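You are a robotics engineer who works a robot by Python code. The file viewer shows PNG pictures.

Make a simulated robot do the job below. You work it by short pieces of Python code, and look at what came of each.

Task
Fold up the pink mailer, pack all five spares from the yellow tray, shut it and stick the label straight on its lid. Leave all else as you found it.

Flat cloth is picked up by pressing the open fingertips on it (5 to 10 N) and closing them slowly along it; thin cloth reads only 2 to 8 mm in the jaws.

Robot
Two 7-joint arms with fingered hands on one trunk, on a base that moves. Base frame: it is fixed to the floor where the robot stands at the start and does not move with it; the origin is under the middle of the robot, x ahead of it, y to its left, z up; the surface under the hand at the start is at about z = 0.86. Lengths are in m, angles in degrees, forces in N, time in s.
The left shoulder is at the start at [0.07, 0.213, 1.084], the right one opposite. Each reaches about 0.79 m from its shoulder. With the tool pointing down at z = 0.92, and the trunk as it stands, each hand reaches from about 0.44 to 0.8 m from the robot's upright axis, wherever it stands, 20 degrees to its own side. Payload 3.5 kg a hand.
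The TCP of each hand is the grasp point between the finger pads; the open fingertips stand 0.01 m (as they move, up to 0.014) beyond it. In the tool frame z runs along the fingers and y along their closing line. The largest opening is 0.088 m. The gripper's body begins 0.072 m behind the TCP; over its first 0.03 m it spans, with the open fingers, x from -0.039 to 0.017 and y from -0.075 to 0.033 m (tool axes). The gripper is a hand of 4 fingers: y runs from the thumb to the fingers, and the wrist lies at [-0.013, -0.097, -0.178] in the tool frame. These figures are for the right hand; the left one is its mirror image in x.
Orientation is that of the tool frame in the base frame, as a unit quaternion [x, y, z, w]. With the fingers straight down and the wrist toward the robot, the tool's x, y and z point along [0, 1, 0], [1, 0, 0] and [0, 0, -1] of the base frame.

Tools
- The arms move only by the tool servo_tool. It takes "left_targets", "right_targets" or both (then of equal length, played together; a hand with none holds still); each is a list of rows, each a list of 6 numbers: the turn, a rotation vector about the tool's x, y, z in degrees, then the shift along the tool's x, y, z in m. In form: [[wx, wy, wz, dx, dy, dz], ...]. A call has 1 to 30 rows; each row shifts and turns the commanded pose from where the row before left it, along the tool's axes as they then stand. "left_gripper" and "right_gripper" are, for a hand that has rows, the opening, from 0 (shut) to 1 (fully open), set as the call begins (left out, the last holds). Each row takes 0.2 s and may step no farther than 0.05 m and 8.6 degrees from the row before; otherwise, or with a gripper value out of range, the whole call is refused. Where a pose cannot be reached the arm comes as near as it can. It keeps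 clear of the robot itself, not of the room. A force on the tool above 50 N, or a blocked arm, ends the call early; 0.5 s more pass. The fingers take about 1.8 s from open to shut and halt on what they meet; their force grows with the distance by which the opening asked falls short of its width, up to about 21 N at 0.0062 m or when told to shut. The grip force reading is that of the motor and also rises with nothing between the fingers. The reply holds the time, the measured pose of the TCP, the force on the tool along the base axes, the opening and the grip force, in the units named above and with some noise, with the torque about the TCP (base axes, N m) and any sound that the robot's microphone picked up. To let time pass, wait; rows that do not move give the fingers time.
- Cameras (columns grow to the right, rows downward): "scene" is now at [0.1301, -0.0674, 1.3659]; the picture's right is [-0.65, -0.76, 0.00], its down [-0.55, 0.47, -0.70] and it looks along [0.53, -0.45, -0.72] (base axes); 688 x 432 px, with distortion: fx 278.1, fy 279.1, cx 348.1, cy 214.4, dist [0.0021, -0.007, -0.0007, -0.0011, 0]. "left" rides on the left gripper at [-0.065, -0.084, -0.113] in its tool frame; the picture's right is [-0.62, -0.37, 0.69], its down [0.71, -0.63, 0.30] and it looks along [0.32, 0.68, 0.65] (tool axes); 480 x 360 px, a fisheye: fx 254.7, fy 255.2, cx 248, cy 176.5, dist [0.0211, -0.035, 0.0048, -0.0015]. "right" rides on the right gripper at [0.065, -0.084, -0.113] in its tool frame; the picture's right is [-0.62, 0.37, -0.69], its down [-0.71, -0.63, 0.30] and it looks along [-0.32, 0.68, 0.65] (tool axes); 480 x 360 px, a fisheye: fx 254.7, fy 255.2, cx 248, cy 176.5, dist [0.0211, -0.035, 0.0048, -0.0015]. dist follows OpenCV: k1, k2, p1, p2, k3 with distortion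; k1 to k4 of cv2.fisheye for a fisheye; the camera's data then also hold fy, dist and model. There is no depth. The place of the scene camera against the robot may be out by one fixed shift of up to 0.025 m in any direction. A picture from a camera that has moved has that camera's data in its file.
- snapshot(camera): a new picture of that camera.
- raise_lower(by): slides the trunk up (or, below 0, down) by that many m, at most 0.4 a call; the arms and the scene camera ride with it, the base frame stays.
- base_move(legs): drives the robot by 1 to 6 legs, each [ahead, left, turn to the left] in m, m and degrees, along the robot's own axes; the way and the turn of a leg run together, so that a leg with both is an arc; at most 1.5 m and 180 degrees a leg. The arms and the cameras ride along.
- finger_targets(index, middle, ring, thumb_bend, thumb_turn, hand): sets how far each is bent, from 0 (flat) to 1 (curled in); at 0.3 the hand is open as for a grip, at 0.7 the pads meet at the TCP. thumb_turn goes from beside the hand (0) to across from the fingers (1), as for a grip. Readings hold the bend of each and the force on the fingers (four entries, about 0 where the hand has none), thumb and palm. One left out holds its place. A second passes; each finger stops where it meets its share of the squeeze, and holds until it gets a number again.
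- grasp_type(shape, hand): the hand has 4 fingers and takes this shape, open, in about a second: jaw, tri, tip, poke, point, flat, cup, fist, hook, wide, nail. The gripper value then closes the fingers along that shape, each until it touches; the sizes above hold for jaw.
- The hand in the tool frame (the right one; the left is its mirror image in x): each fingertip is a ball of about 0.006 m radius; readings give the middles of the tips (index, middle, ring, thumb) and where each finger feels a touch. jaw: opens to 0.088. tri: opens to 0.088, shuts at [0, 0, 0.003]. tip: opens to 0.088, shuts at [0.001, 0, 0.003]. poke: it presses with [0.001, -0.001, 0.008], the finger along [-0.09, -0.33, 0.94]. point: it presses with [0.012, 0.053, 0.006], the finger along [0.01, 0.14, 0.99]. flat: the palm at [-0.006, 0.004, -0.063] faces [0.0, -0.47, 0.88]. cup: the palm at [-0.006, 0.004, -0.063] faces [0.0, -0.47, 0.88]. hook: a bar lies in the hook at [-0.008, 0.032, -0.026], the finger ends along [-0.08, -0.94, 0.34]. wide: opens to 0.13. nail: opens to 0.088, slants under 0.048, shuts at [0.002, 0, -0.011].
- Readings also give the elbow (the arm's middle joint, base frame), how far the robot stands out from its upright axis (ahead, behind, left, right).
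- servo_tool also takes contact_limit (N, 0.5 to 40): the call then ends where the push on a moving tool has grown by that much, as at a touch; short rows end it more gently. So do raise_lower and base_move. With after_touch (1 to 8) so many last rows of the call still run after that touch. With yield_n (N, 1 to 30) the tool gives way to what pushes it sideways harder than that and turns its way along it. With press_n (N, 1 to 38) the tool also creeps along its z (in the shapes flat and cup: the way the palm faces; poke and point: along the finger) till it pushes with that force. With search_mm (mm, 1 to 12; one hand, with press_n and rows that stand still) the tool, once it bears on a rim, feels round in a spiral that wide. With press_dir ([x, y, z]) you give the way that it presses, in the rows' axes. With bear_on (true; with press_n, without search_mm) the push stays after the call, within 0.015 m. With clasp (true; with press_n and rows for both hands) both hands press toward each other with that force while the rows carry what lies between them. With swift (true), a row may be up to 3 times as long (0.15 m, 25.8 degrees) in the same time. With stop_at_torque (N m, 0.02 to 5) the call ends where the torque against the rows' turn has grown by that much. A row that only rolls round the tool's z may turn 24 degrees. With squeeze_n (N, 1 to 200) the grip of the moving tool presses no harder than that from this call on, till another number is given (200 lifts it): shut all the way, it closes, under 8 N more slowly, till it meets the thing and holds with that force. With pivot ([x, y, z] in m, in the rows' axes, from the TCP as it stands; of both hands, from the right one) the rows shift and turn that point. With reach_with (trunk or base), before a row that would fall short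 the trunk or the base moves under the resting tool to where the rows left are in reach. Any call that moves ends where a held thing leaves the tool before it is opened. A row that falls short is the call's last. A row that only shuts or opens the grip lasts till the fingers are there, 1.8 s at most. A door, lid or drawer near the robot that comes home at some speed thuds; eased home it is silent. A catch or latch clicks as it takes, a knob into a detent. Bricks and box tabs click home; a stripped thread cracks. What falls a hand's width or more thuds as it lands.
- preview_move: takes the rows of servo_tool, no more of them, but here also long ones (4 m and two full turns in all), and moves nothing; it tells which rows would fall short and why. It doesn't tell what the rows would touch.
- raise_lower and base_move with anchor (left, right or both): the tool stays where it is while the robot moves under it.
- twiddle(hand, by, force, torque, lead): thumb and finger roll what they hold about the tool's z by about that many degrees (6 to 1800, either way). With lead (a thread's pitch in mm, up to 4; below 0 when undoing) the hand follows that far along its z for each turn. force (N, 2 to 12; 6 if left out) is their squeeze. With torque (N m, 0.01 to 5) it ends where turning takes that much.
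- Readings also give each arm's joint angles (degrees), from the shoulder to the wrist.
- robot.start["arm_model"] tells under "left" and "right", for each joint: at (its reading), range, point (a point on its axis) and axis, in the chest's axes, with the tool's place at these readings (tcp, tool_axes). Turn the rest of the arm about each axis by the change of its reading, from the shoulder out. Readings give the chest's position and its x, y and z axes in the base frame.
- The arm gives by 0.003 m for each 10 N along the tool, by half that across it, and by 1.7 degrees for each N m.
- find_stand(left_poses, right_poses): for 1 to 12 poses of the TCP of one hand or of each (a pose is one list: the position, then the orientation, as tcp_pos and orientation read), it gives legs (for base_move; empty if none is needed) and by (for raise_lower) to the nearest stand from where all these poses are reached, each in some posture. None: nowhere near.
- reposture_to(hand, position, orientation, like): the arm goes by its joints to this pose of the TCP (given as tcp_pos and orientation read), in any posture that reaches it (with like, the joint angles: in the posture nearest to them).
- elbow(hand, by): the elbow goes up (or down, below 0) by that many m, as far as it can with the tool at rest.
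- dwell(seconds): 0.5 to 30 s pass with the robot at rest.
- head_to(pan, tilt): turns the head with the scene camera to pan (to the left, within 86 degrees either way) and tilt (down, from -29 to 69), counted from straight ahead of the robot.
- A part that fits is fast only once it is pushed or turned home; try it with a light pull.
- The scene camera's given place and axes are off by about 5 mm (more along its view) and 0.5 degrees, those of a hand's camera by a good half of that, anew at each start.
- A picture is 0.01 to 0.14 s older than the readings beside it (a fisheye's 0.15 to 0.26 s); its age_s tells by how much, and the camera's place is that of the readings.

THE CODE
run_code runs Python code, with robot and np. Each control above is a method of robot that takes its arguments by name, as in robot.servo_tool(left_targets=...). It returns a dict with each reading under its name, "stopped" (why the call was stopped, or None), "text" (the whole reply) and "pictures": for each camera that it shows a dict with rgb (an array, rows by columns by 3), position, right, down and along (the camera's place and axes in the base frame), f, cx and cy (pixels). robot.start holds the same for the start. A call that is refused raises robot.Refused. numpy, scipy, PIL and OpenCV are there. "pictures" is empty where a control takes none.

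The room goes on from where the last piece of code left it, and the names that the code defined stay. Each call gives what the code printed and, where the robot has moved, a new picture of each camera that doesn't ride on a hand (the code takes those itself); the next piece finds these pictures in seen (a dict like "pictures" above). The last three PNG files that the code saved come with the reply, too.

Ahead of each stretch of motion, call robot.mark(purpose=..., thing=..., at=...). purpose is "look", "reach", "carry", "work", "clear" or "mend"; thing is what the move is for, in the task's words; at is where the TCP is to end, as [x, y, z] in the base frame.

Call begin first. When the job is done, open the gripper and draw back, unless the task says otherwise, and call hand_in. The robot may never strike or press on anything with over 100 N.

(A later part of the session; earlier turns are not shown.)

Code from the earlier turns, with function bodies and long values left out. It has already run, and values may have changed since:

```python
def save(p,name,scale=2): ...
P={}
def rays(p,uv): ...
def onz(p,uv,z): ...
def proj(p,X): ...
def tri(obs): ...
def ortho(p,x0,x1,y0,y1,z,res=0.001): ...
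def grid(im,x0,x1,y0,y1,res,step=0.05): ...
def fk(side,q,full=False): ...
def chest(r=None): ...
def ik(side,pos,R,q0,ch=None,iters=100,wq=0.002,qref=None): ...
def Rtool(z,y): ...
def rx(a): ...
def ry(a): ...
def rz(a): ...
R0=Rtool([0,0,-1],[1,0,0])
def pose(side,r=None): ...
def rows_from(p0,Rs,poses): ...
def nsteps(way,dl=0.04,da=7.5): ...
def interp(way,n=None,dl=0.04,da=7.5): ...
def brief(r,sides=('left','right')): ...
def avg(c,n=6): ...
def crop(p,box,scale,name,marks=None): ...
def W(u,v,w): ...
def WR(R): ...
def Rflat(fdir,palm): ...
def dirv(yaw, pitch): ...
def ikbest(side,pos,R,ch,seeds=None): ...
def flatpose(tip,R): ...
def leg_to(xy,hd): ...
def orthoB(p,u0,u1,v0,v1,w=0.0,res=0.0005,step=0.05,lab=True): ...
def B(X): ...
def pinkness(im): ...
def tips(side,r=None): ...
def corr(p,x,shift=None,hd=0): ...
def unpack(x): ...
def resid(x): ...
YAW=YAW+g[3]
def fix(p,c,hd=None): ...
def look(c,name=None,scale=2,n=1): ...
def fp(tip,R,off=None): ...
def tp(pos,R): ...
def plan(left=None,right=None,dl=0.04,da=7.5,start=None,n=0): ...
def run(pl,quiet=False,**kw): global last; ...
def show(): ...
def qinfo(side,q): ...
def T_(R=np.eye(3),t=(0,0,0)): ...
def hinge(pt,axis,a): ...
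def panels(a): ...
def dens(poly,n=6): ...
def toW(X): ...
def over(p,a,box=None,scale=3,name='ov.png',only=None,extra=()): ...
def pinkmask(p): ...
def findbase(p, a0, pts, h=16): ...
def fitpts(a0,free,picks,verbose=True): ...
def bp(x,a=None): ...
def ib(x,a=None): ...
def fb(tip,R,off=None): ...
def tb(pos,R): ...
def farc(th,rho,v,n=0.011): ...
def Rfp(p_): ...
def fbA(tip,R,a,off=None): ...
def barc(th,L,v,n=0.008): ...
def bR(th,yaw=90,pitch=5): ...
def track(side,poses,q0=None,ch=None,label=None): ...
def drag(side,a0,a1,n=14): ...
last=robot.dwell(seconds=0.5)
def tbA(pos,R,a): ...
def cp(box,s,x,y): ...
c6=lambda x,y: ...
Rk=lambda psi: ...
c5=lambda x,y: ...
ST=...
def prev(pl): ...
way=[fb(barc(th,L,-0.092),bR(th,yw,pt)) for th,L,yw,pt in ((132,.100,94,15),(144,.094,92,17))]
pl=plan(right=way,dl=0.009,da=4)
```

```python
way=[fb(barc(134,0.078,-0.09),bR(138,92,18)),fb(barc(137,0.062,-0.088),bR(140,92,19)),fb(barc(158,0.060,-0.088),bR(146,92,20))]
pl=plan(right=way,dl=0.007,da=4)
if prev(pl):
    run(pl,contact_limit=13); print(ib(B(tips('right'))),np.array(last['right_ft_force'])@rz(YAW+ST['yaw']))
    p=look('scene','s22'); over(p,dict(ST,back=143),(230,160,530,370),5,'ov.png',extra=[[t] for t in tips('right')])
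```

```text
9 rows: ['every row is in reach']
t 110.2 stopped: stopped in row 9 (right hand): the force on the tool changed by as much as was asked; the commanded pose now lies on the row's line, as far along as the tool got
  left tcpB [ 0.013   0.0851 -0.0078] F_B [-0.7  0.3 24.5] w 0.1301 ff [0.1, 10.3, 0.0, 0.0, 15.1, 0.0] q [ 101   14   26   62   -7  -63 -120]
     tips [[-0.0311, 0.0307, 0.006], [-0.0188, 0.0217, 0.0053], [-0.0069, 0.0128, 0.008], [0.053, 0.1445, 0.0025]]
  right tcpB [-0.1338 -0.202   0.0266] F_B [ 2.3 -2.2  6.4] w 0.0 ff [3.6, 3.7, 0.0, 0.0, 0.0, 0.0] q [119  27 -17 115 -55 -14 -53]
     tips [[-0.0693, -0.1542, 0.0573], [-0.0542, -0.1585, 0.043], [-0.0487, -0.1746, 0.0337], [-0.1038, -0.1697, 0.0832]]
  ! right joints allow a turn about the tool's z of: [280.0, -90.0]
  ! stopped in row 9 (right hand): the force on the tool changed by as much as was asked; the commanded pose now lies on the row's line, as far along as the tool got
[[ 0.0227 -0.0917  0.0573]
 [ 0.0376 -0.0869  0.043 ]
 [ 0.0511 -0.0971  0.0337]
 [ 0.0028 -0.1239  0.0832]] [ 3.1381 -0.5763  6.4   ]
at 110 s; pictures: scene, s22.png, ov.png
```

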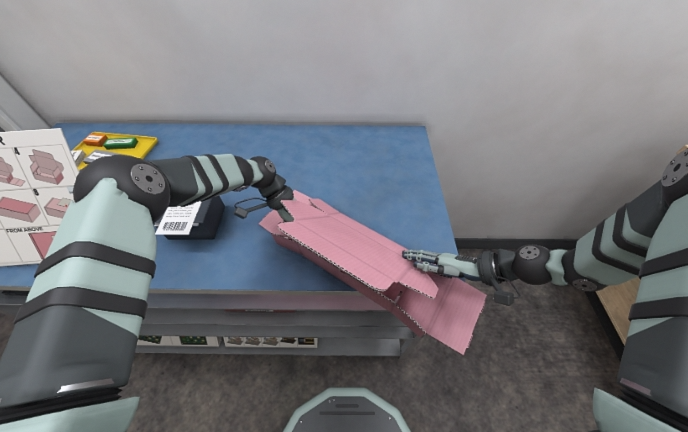

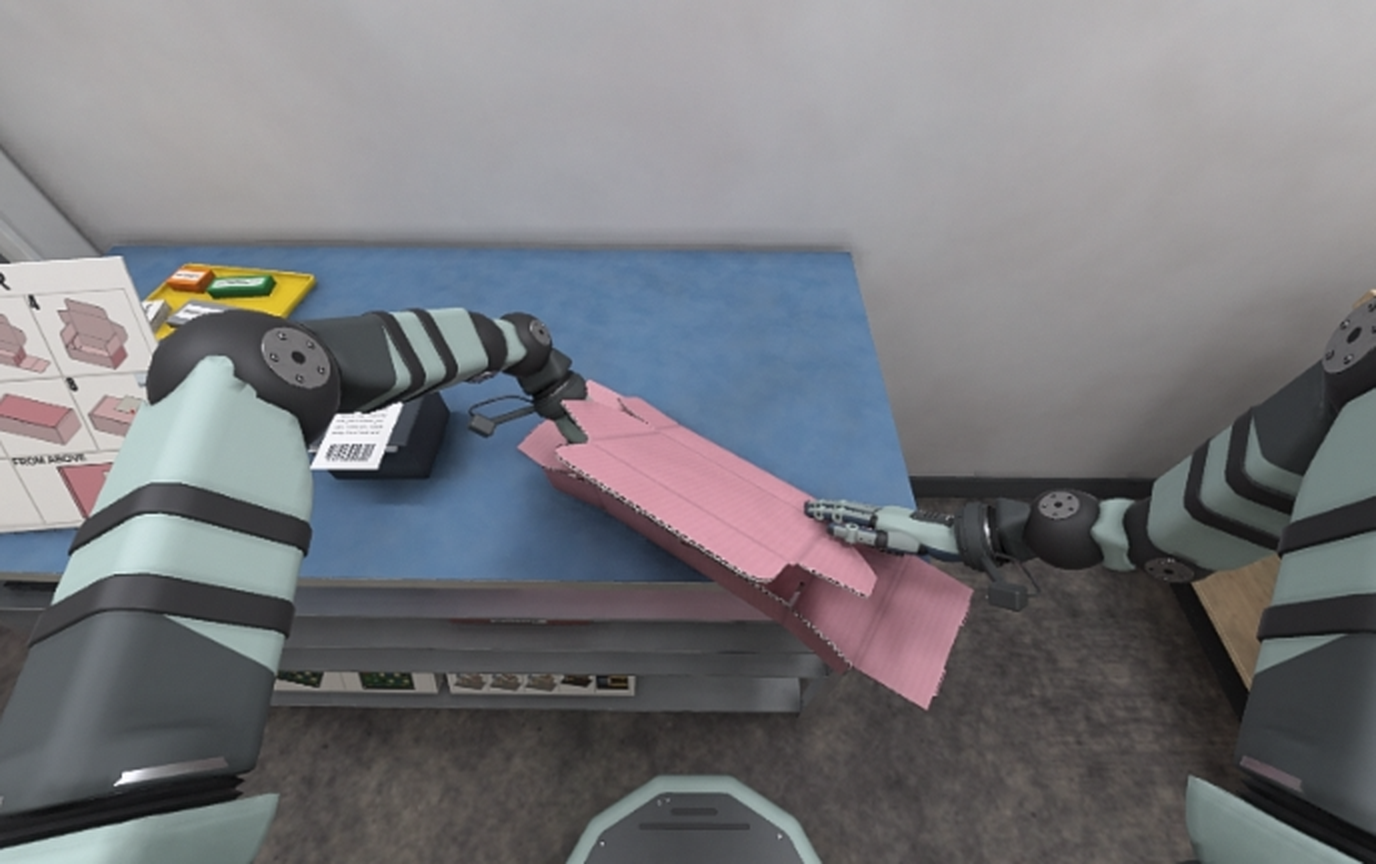

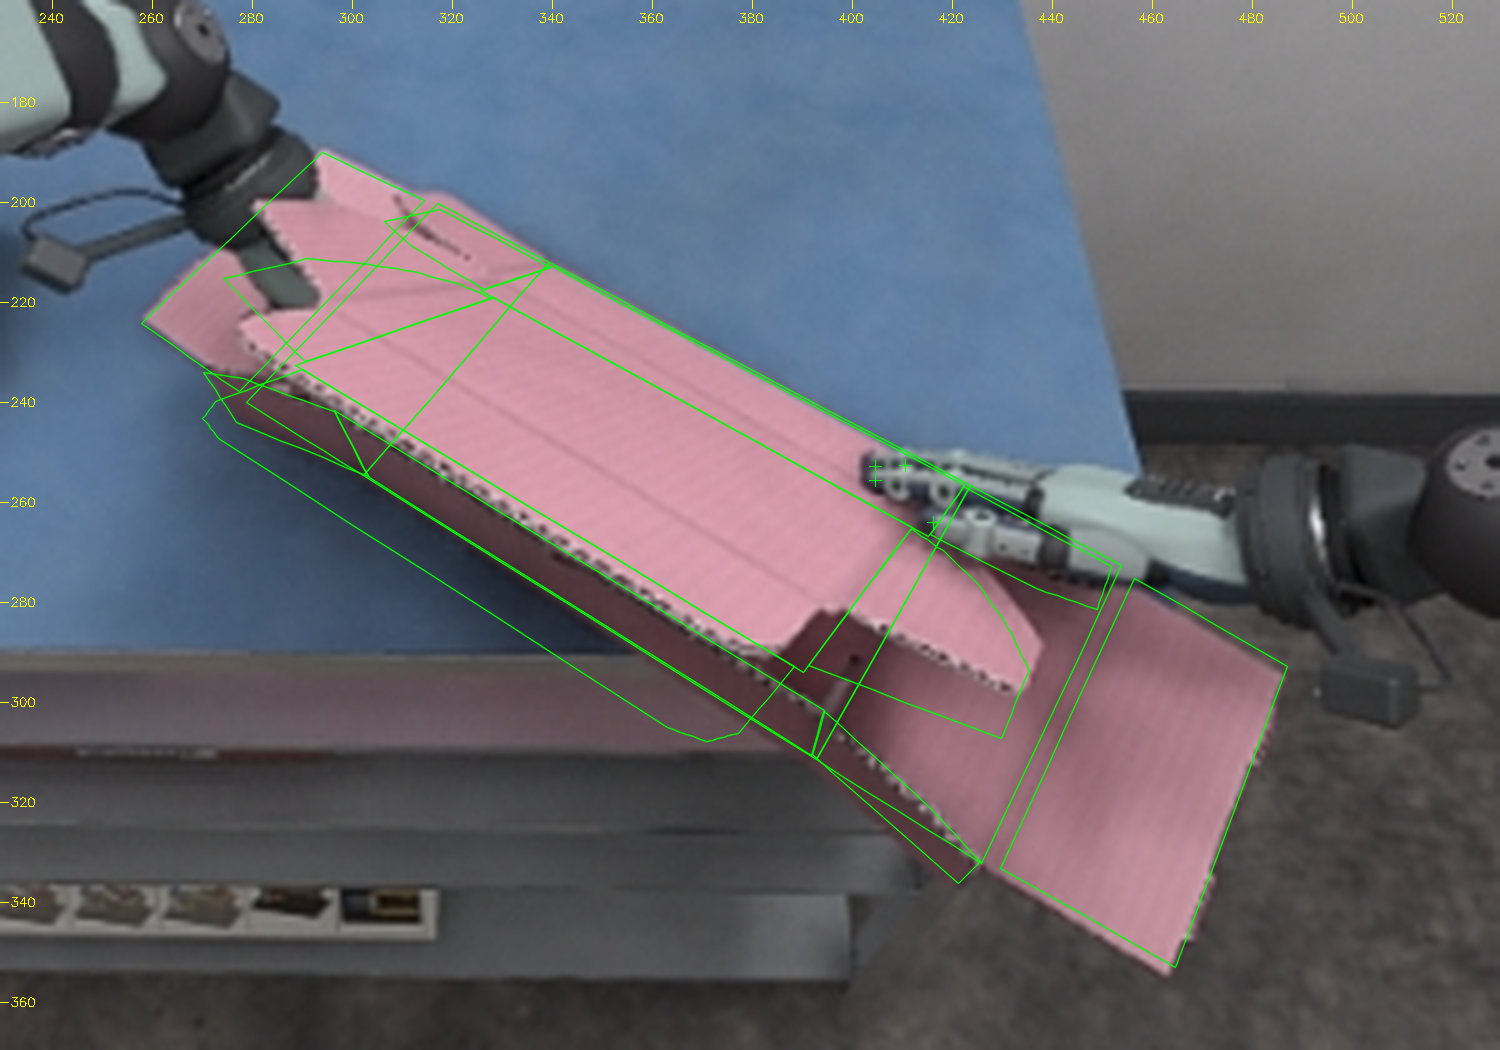

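```python
way=[fb(barc(120,0.062,-0.09,0.010),bR(125,92,17)),fb(barc(95,0.06,-0.092,0.011),bR(103,92,14)),fb(barc(68,0.056,-0.105,0.012),bR(88,90,14)),fb([0.122,-0.165,0.042],bR(88,88,16))]
pl=plan(right=way,dl=0.016)
robot.mark(purpose='reach',thing='right back ear of the pink mailer',at=list(way[-1][0]))
if prev(pl):
    run(pl); print(ib(B(tips('right'))))
    p=look('scene','s23'); over(p,dict(ST,back=76),(230,100,530,370),4,'ov.png',extra=[[t] for t in tips('right')])
    r_=look('right'); over(r_,dict(ST,back=76),None,2,'ov2.png')
```

```text
11 rows: ['every row is in reach']
t 113.6 stopped: None
  left tcpB [ 0.0137  0.086  -0.007 ] F_B [-0.4  1.7 24.4] w 0.1301 ff [0.1, 10.2, 0.0, 0.0, 13.0, 0.0] q [ 101   14   26   62   -7  -63 -120]
     tips [[-0.0302, 0.0315, 0.0069], [-0.018, 0.0225, 0.0063], [-0.0061, 0.0137, 0.0089], [0.0536, 0.1455, 0.0032]]
  right tcpB [-0.1133 -0.2888  0.0707] F_B [-0.3  0.1  0.7] w 0.0 ff [0.1, 0.0, 0.0, 0.0, 0.0, 0.0] q [100  58   8  82 -65 -53  11]
     tips [[-0.0318, -0.271, 0.0606], [-0.0302, -0.2685, 0.04], [-0.0379, -0.2783, 0.0234], [-0.0467, -0.2975, 0.0948]]
  ! right joints allow a turn about the tool's z of: [140.0, -20.0]
[[ 0.119  -0.1676  0.0606]
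 [ 0.119  -0.1646  0.04  ]
 [ 0.1181 -0.177   0.0234]
 [ 0.1216 -0.1979  0.0948]]
at 114 s; pictures: scene, s23.png, ov.png, ov2.png
```

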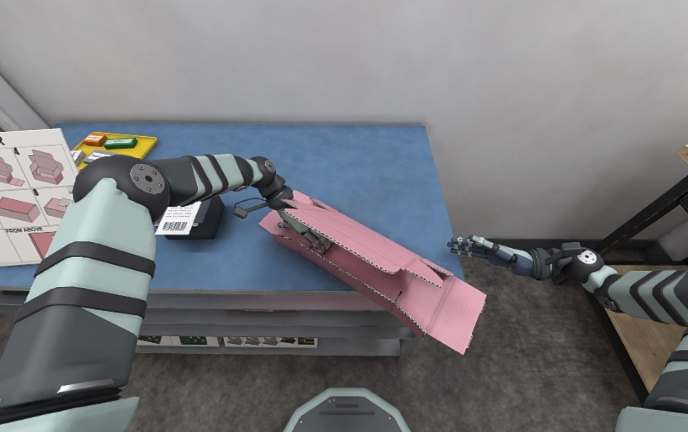

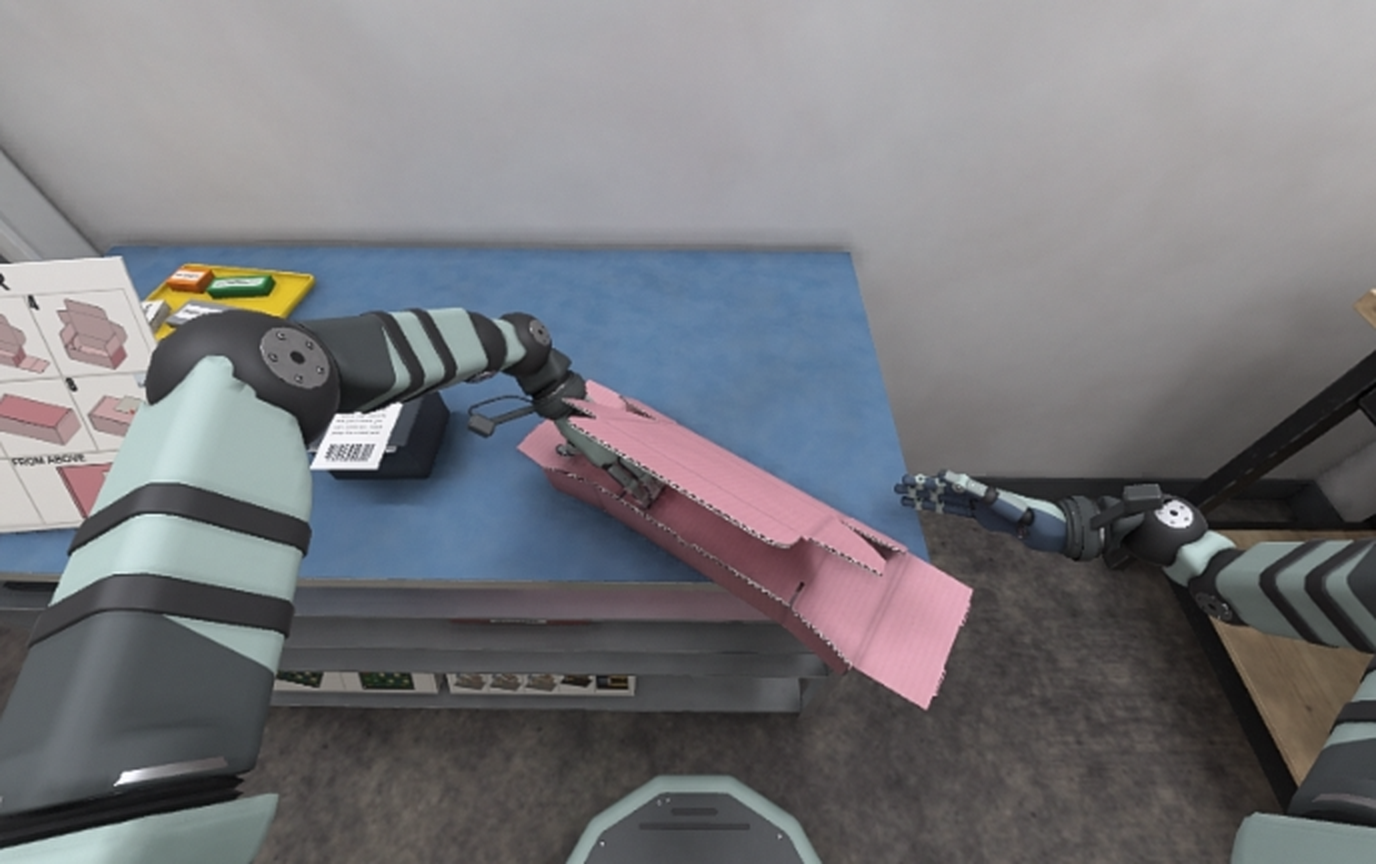

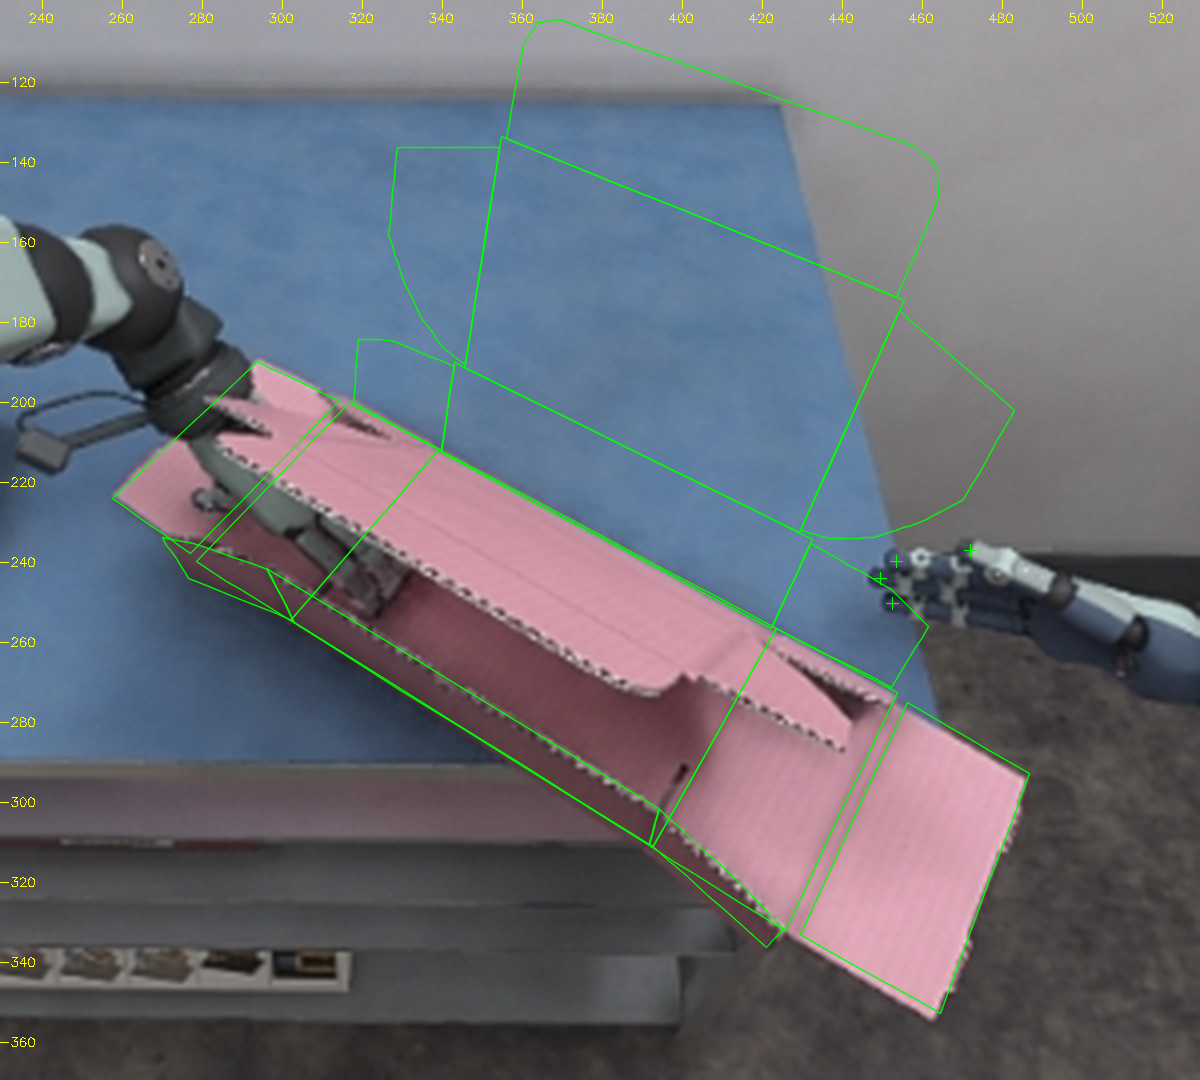

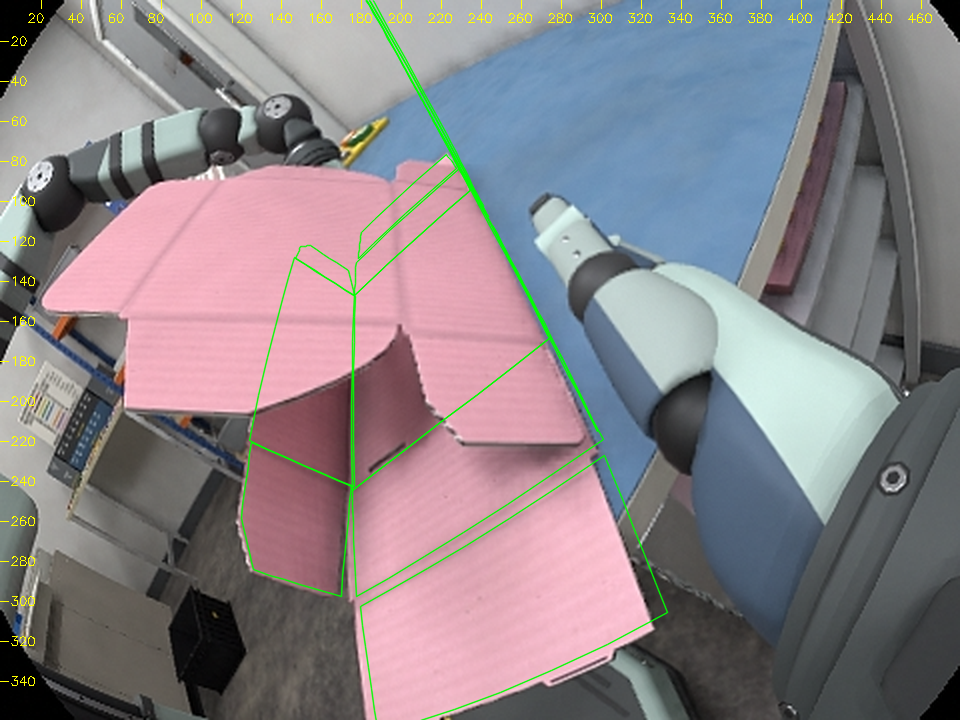

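```python
r_=look('right','r24'); 
ST2=fitpts(dict(ST,back=128),['back','lid','wingR','ebR'],[(r_,'lid',1,(127/2,318/2)),(r_,'lid',0,(400/2,326/2)),(r_,'wingR',5,(124/2,408/2)),(r_,'ebR',2,(462/2,442/2)),(r_,'ebR',1,(582/2,440/2))])
last=robot.dwell(seconds=1.5); show(); print(last['left_mean force'],last['left_wrist_torque'])
r_=look('right'); over(r_,ST2,None,3,'ov.png')
l=look('left'); over(l,ST2,None,3,'ov2.png')
```

```text
{'u': -0.0368, 'v': -0.0655, 'yaw': -34.0021, 'front': 82.7275, 'efL': -9.486, 'efR': -10.2406, 'back': 131.5344, 'lid': -0.9153, 'wingR': 0.5923, 'ebR': 2.1298} res [-3.2, 0.2, 2.7, -0.7, 2.3, -0.3, 3.0, 1.6, 4.2, -0.3]
t 115.1 stopped: None
  left tcpB [ 0.0135  0.0861 -0.0071] F_B [-0.7  3.1 23.8] w 0.1302 ff [0.0, 9.8, 0.1, 0.0, 13.6, 0.0] q [ 101   14   26   62   -7  -64 -120]
     tips [[-0.0306, 0.0317, 0.0065], [-0.0184, 0.0227, 0.0058], [-0.0065, 0.0139, 0.0085], [0.0535, 0.1455, 0.0034]]
  right tcpB [-0.1132 -0.2887  0.0708] F_B [ 0.2 -0.7  0.1] w 0.0 ff [0.0, 0.0, 0.0, 0.0, 0.0, 0.0] q [100  58   8  82 -65 -53  11]
     tips [[-0.0318, -0.2709, 0.0607], [-0.0301, -0.2683, 0.0401], [-0.0378, -0.2781, 0.0235], [-0.0466, -0.2974, 0.0949]]
[-0.62, 1.85, 24.03] [-0.16, 0.08, 0.01]
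at 115 s; pictures: scene, r24.png, ov.png, ov2.png
```

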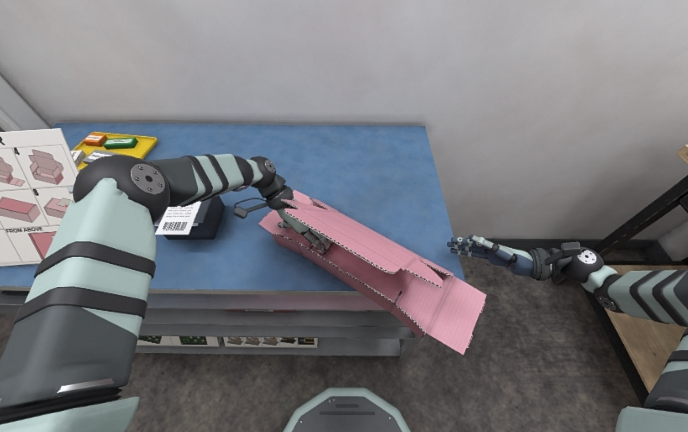

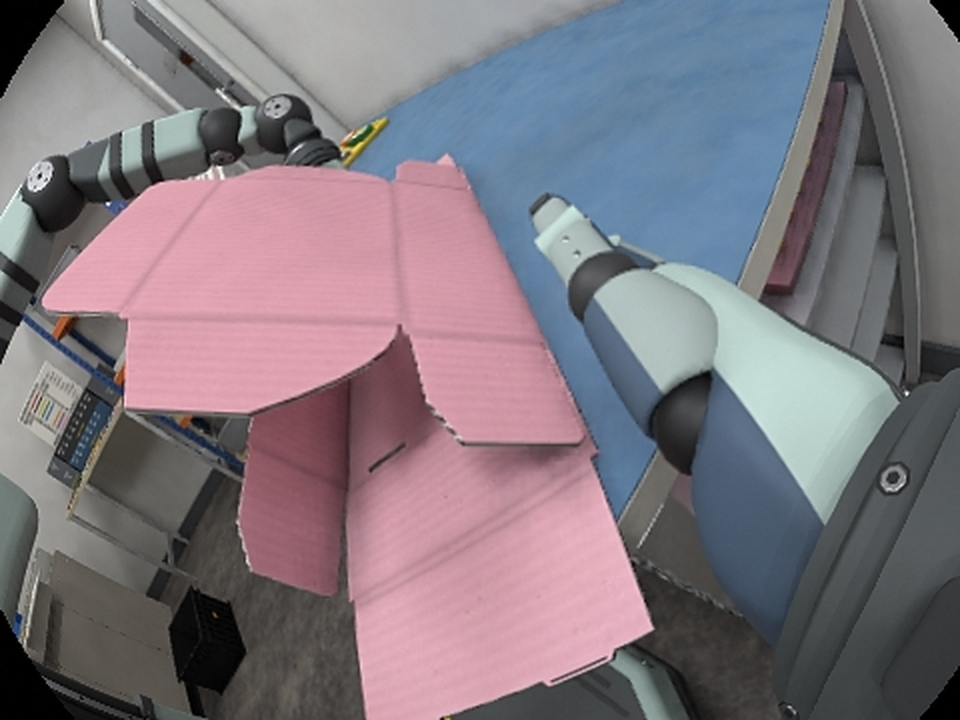

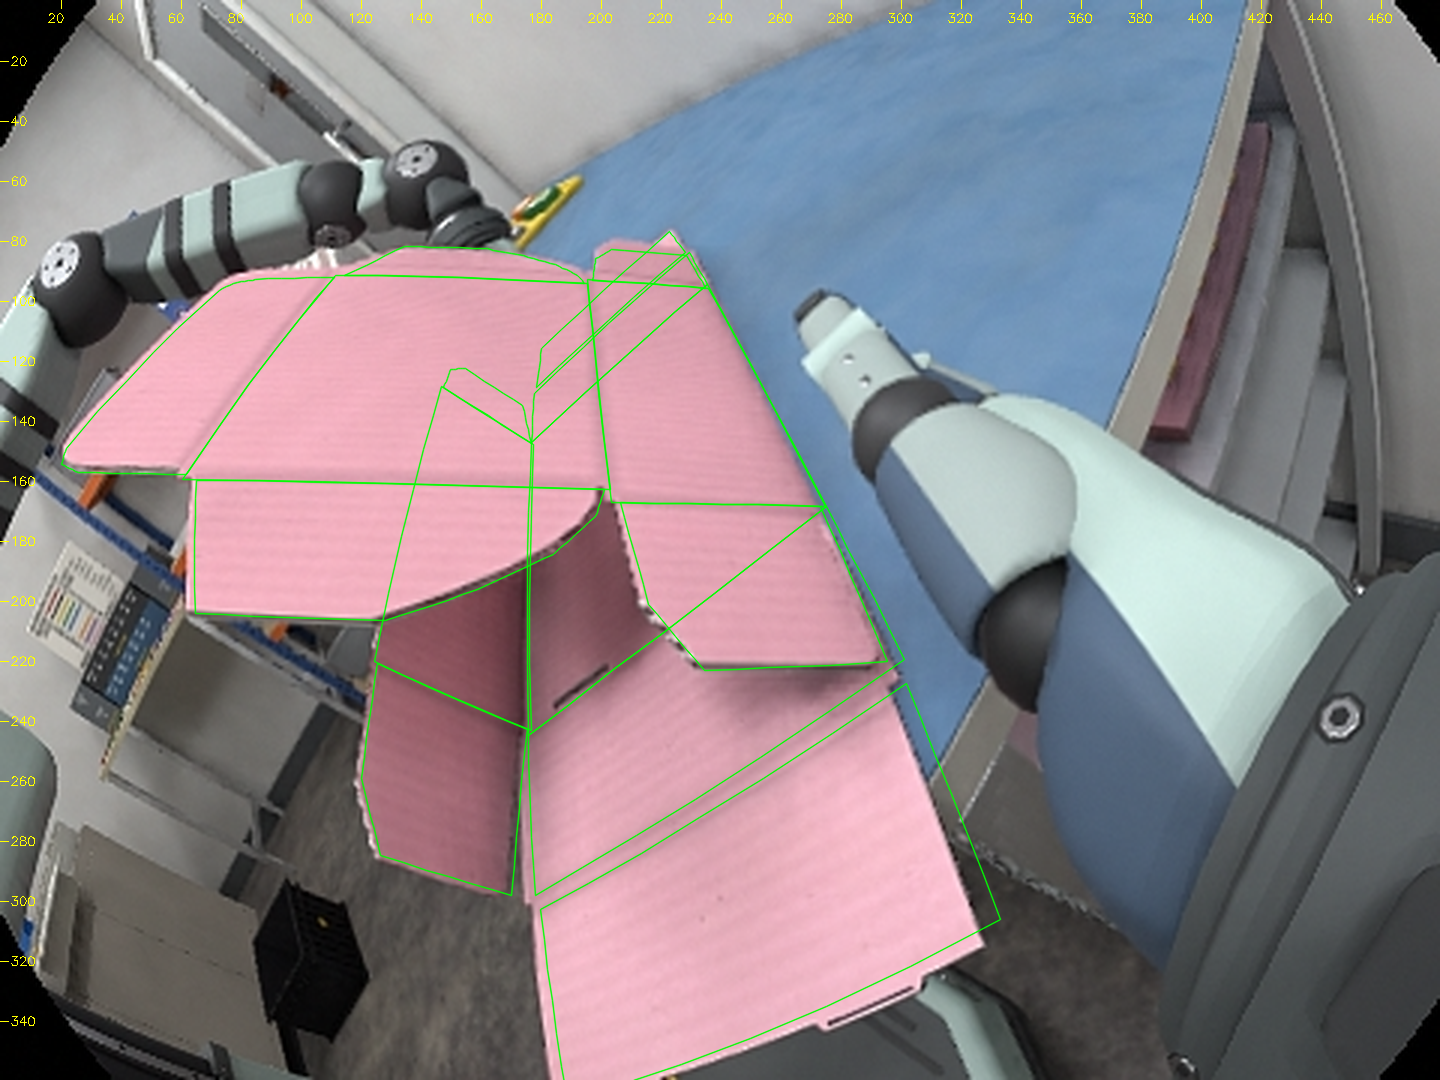

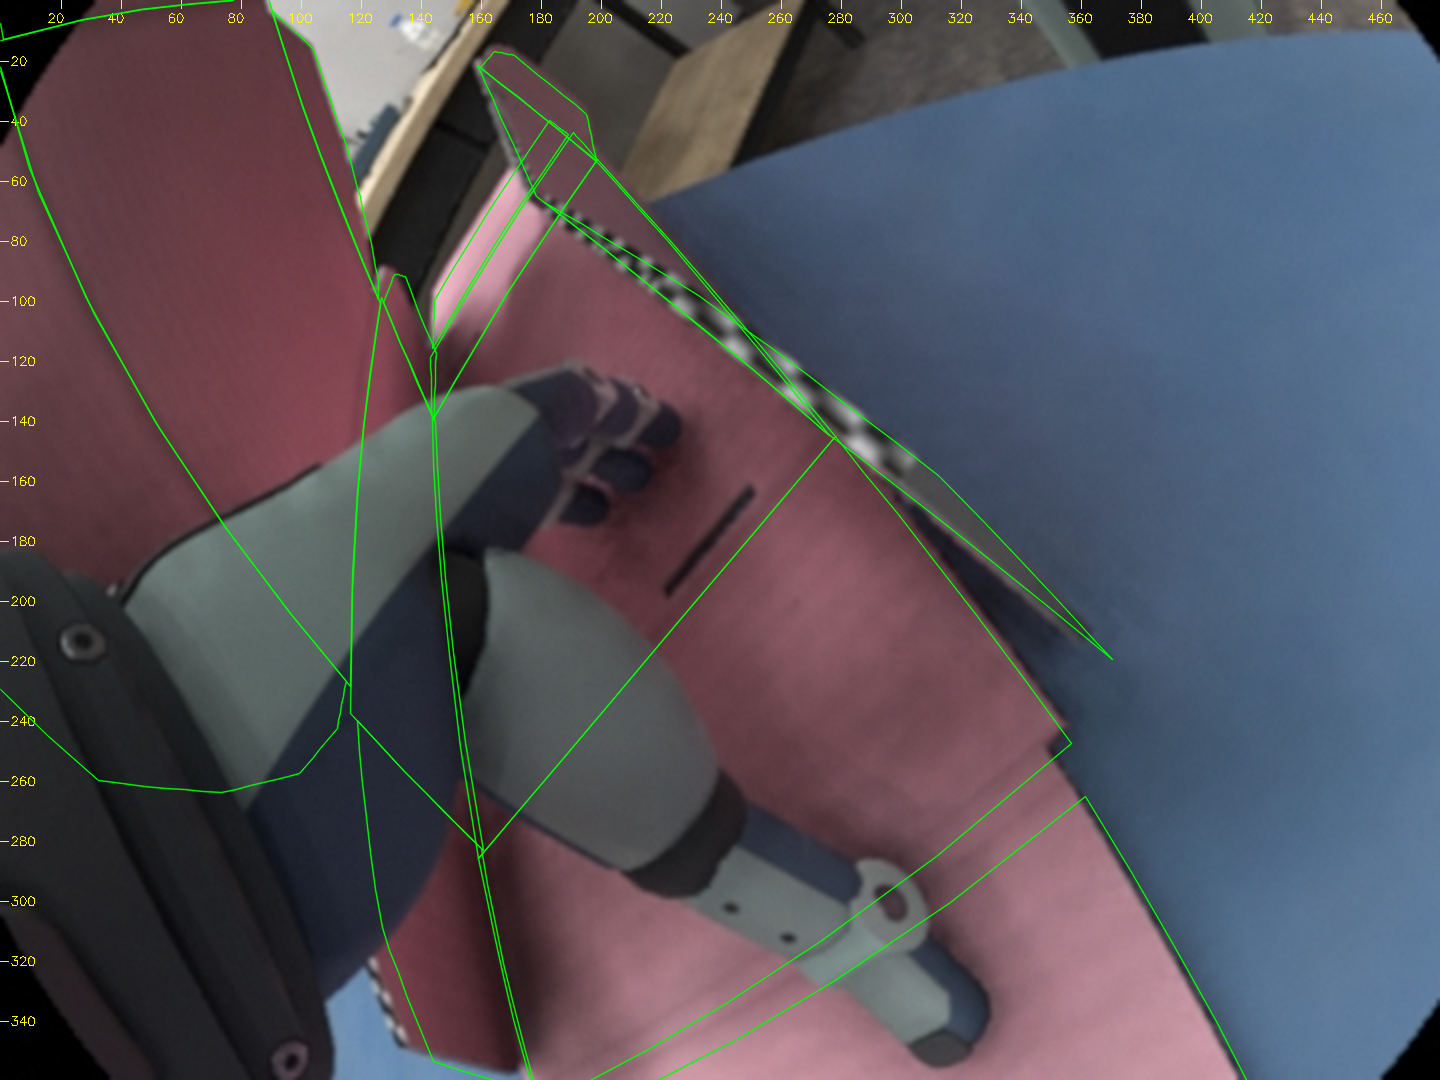

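```python
ST.update(back=131.5,ebL=-8)
LM=np.array([0.0085,0.0714,-0.0107])
RL=lambda yaw,tilt=0:rz(yaw)@ry(tilt)@R0
wl=[(pose('left')[0]+[0,0,0.016],pose('left')[1]),fb([-0.03,0.15,0.024],RL(-80),LM),fb([-0.005,0.178,0.028],RL(-55),LM),fb([0.04,0.178,0.03],RL(-42),LM),fb([0.07,0.176,0.032],RL(-36),LM)]
wr=[fb([0.108,-0.125,0.048],bR(90,93,14)),fb(barc(89,0.052,-0.10),bR(90,97,13))]
pl=plan(left=wl,right=wr,dl=0.014,da=5); prev(pl)
q=track('left',wl+[fb([0.115,0.165,0.032],RL(-30),LM)])
for t in wl:
    print(np.round(ib(B(t[0]+t[1]@np.array([-0.0002,-0.07,-0.013]))),3),np.round(ib(B(t[0]+t[1]@np.array([-0.065,-0.084,-0.113]))),3))
```

```text
16 rows: ['every row is in reach']
0 err 0 mm 0 deg q [ 103   14   26   63   -7  -65 -119] elbow [-0.15  0.24  0.36] wrist [0.08 0.16 0.18]
1 err 0 mm 0 deg q [ 101   19   26   56   -5  -67 -117] elbow [-0.15  0.27  0.35] wrist [0.09 0.23 0.19]
2 err 0 mm 0 deg q [ 106   28   29   70    0  -47 -104] elbow [-0.17  0.31  0.37] wrist [0.06 0.25 0.2 ]
3 err 0 mm 0 deg q [106  27  34  72   4 -37 -93] elbow [-0.17  0.3   0.37] wrist [0.06 0.22 0.2 ]
4 err 0 mm 0 deg q [104  24  37  70   6 -33 -87] elbow [-0.16  0.29  0.36] wrist [0.07 0.2  0.2 ]
5 err 0 mm 0 deg q [101  18  40  64   8 -30 -81] elbow [-0.15  0.26  0.35] wrist [0.08 0.16 0.2 ]
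[-0.043  0.224  0.02 ] [-0.109  0.241  0.119]
[-0.063  0.288  0.026] [-0.129  0.29   0.126]
[-0.093  0.289  0.03 ] [-0.154  0.263  0.13 ]
[-0.071  0.266  0.032] [-0.125  0.227  0.132]
[-0.05   0.252  0.034] [-0.099  0.208  0.134]
at 115 s; pictures: scene
```

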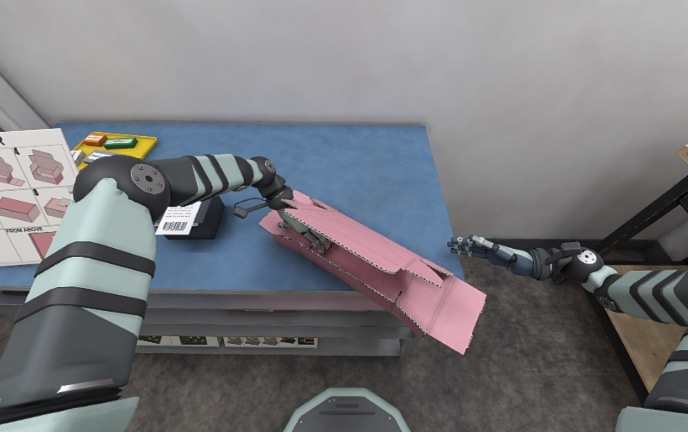

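```python
def low(side,d): 
    p_,R_=pose(side); return {side:(p_-[0,0,d],R_)}
pl=plan(left=wl,right=wr,dl=0.014,da=5,start=low('left',0.005))
robot.mark(purpose='work',thing='stand the back wall of the pink mailer upright',at=list(wl[-1][0]))
run(pl); print(ib(B(tips('right'))),ib(B(tips('left'))))
p=look('scene','s25'); over(p,dict(ST,back=90),(230,100,530,370),4,'ov.png',extra=[[t] for t in tips('left')])
l=look('left','l25')
```

```text
t 119.4 stopped: None
  left tcpB [0.0869 0.1072 0.0144] F_B [-0.3 -0.3 -1. ] w 0.1296 ff [0.0, 0.0, 0.5, 0.1, 0.0, 0.0] q [105  24  35  72   4 -32 -87]
     tips [[0.1052, 0.0392, 0.0255], [0.1197, 0.0438, 0.0248], [0.1323, 0.048, 0.0289], [0.0626, 0.1741, 0.0274]]
  right tcpB [-0.1001 -0.2309  0.0774] F_B [ 0.1 -0.7 -1.3] w 0.0806 ff [1.5, 0.0, 0.0, 0.1, 0.8, 0.0] q [ 94  50  17  80 -66 -54  11]
     tips [[-0.0209, -0.2014, 0.0713], [-0.0197, -0.1967, 0.0523], [-0.0251, -0.2064, 0.0348], [-0.035, -0.2299, 0.1032]]
  ! left joints allow a turn about the tool's z of: [50.0, -140.0]
  ! right joints allow a turn about the tool's z of: [140.0, -20.0]
[[ 0.0891 -0.1038  0.0713]
 [ 0.0875 -0.0992  0.0523]
 [ 0.0885 -0.1103  0.0348]
 [ 0.0934 -0.1353  0.1032]] [[ 0.0592  0.1662  0.0255]
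 [ 0.0686  0.1781  0.0248]
 [ 0.0768  0.1886  0.0289]
 [-0.0516  0.2543  0.0274]]
at 119 s; pictures: scene, s25.png, ov.png, l25.png
```

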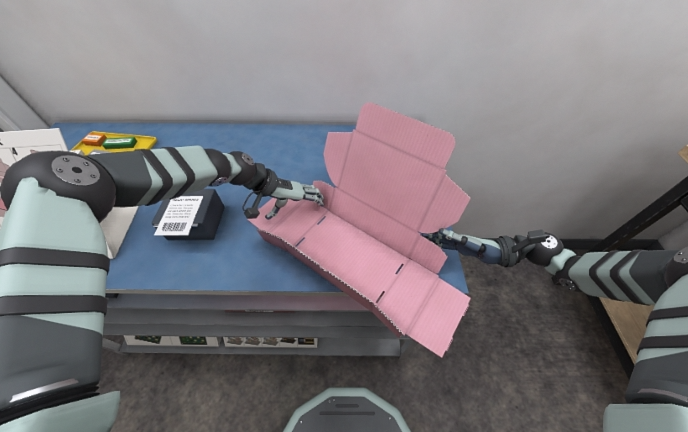

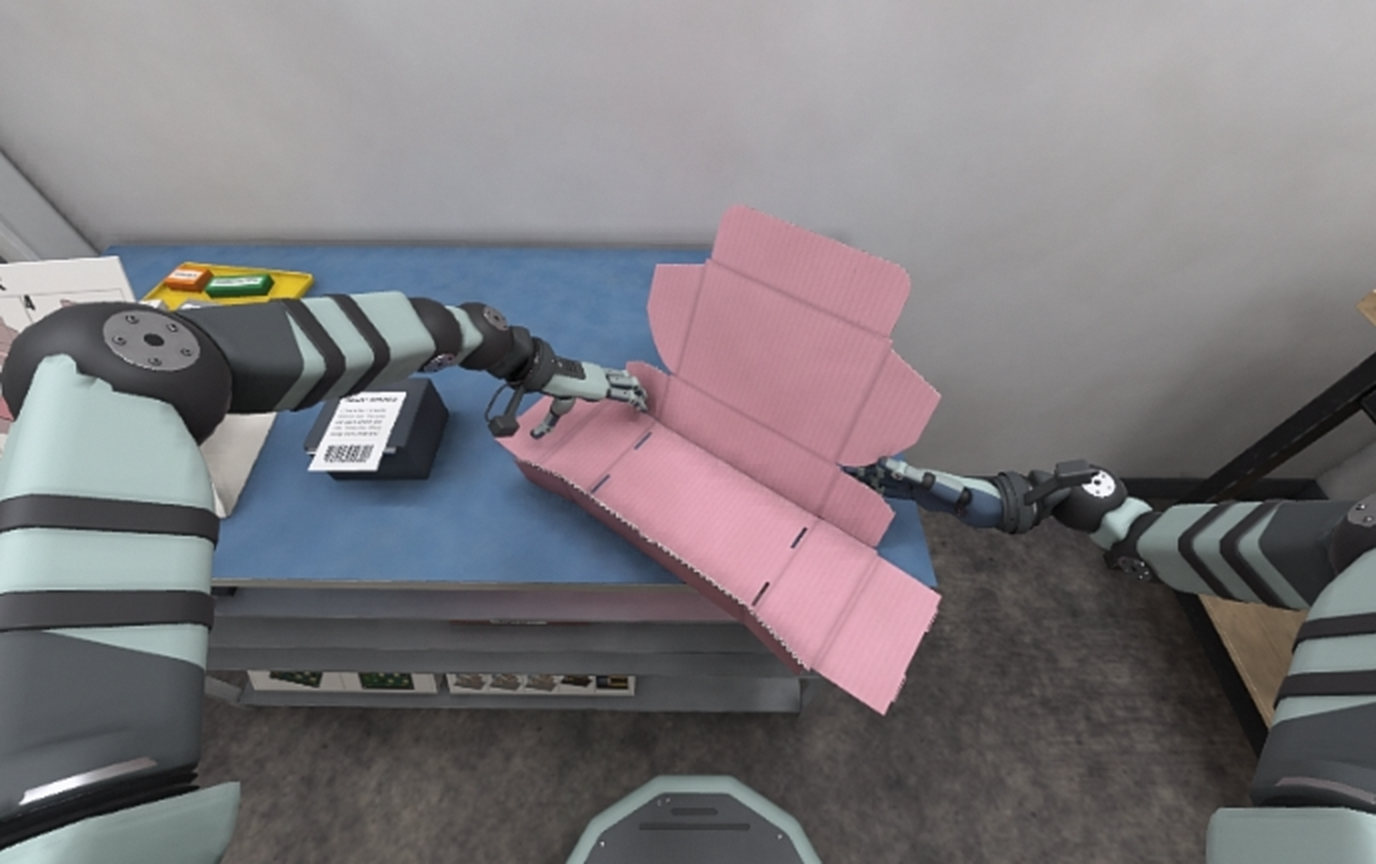

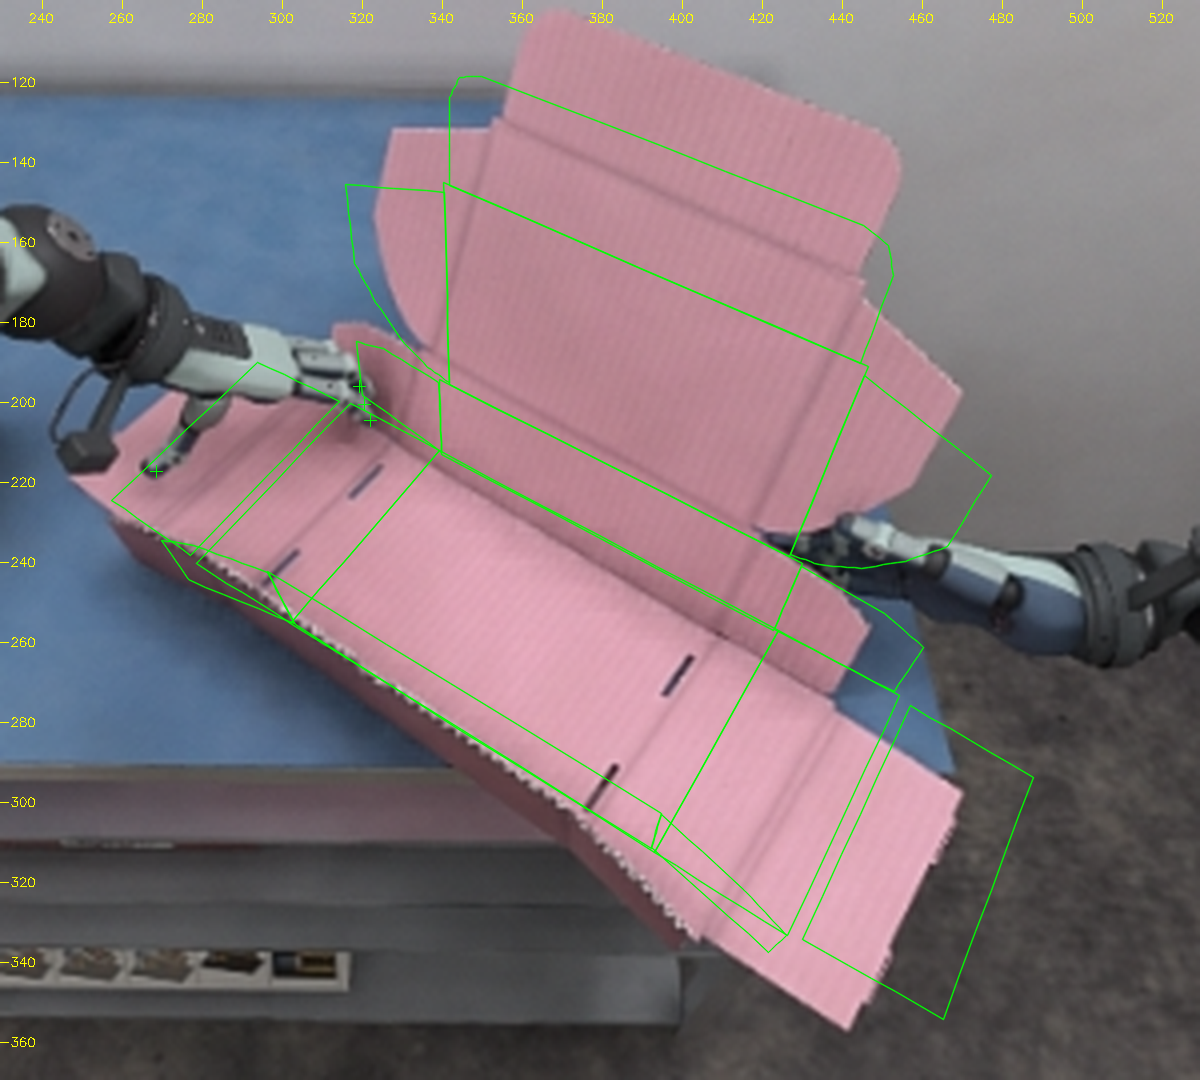

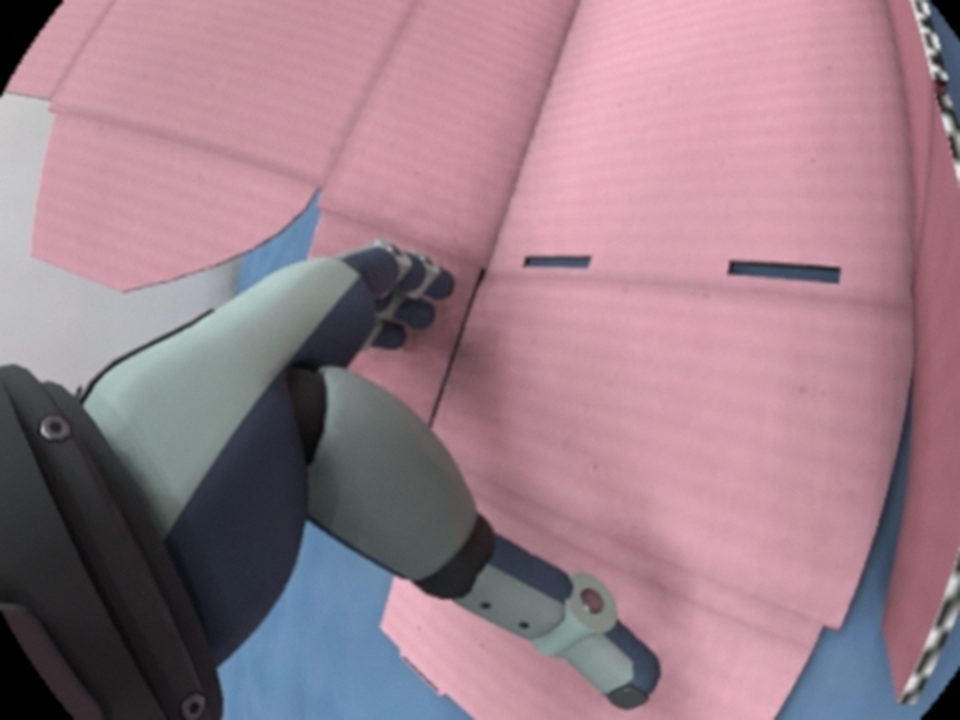

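```python
p=P['s25']; l=P['l25']; c4=lambda x,y:cp((230,100),4,x,y)
ST=fitpts(dict(ST,back=72,yaw=-38,v=-0.04),['u','v','yaw','back','lid','ebL','ebR'],[(p,'inL',1,c4(68,477)),(p,'inR',2,c4(963,794)),(p,'inR',1,c4(850,1030)),(p,'wingR',5,c4(963,392)),(p,'wingL',5,c4(392,128)),(p,'base',1,c4(720,636)),(p,'back',1,c4(750,530)),(p,'back',2,c4(424,347)),(p,'ebR',2,c4(870,630)),(p,'ebL',2,c4(334,326)),(l,'base',2,(483/2,272/2)),(l,'back',2,(319/2,205/2)),(l,'inL',2,(382/2,627/2))])
over(p,ST,(230,90,530,370),4,'ov.png',extra=[[t] for t in tips('right')]); over(l,ST,None,2,'ov2.png')
print(ib(B(tips('right'))),ib(B(tips('left'))),last['right_touch'])
r_=look('right'); over(r_,ST,None,2,'ov3.png')
```

```text
{'u': -0.0326, 'v': -0.0311, 'yaw': -36.9328, 'front': 82.7275, 'efL': -9.486, 'efR': -10.2406, 'back': 68.2713, 'ebL': -2.3342, 'lid': -2.8986, 'ebR': -1.4926} res [1.2, 0.2, 0.9, 0.1, 0.5, 0.4, 1.3, 1.7, 0.2, -0.1, 0.4, -0.0, 3.2, 2.2, -0.2, 0.7, 1.0, 0.4, -0.2, -0.5, 0.3, 3.1, -1.7, 0.4, -0.4, 0.9]
[[ 0.1117 -0.1291  0.0713]
 [ 0.1098 -0.1246  0.0523]
 [ 0.1114 -0.1356  0.0348]
 [ 0.1175 -0.1603  0.1032]] [[ 0.0679  0.139   0.0255]
 [ 0.0768  0.1514  0.0248]
 [ 0.0843  0.1623  0.0289]
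 [-0.0472  0.2213  0.0274]] [[0.0119, 0.0862, -0.0198], None, None, [0.0335, 0.0511, -0.0442]]
at 119 s; pictures: ov.png, ov2.png, ov3.png
```

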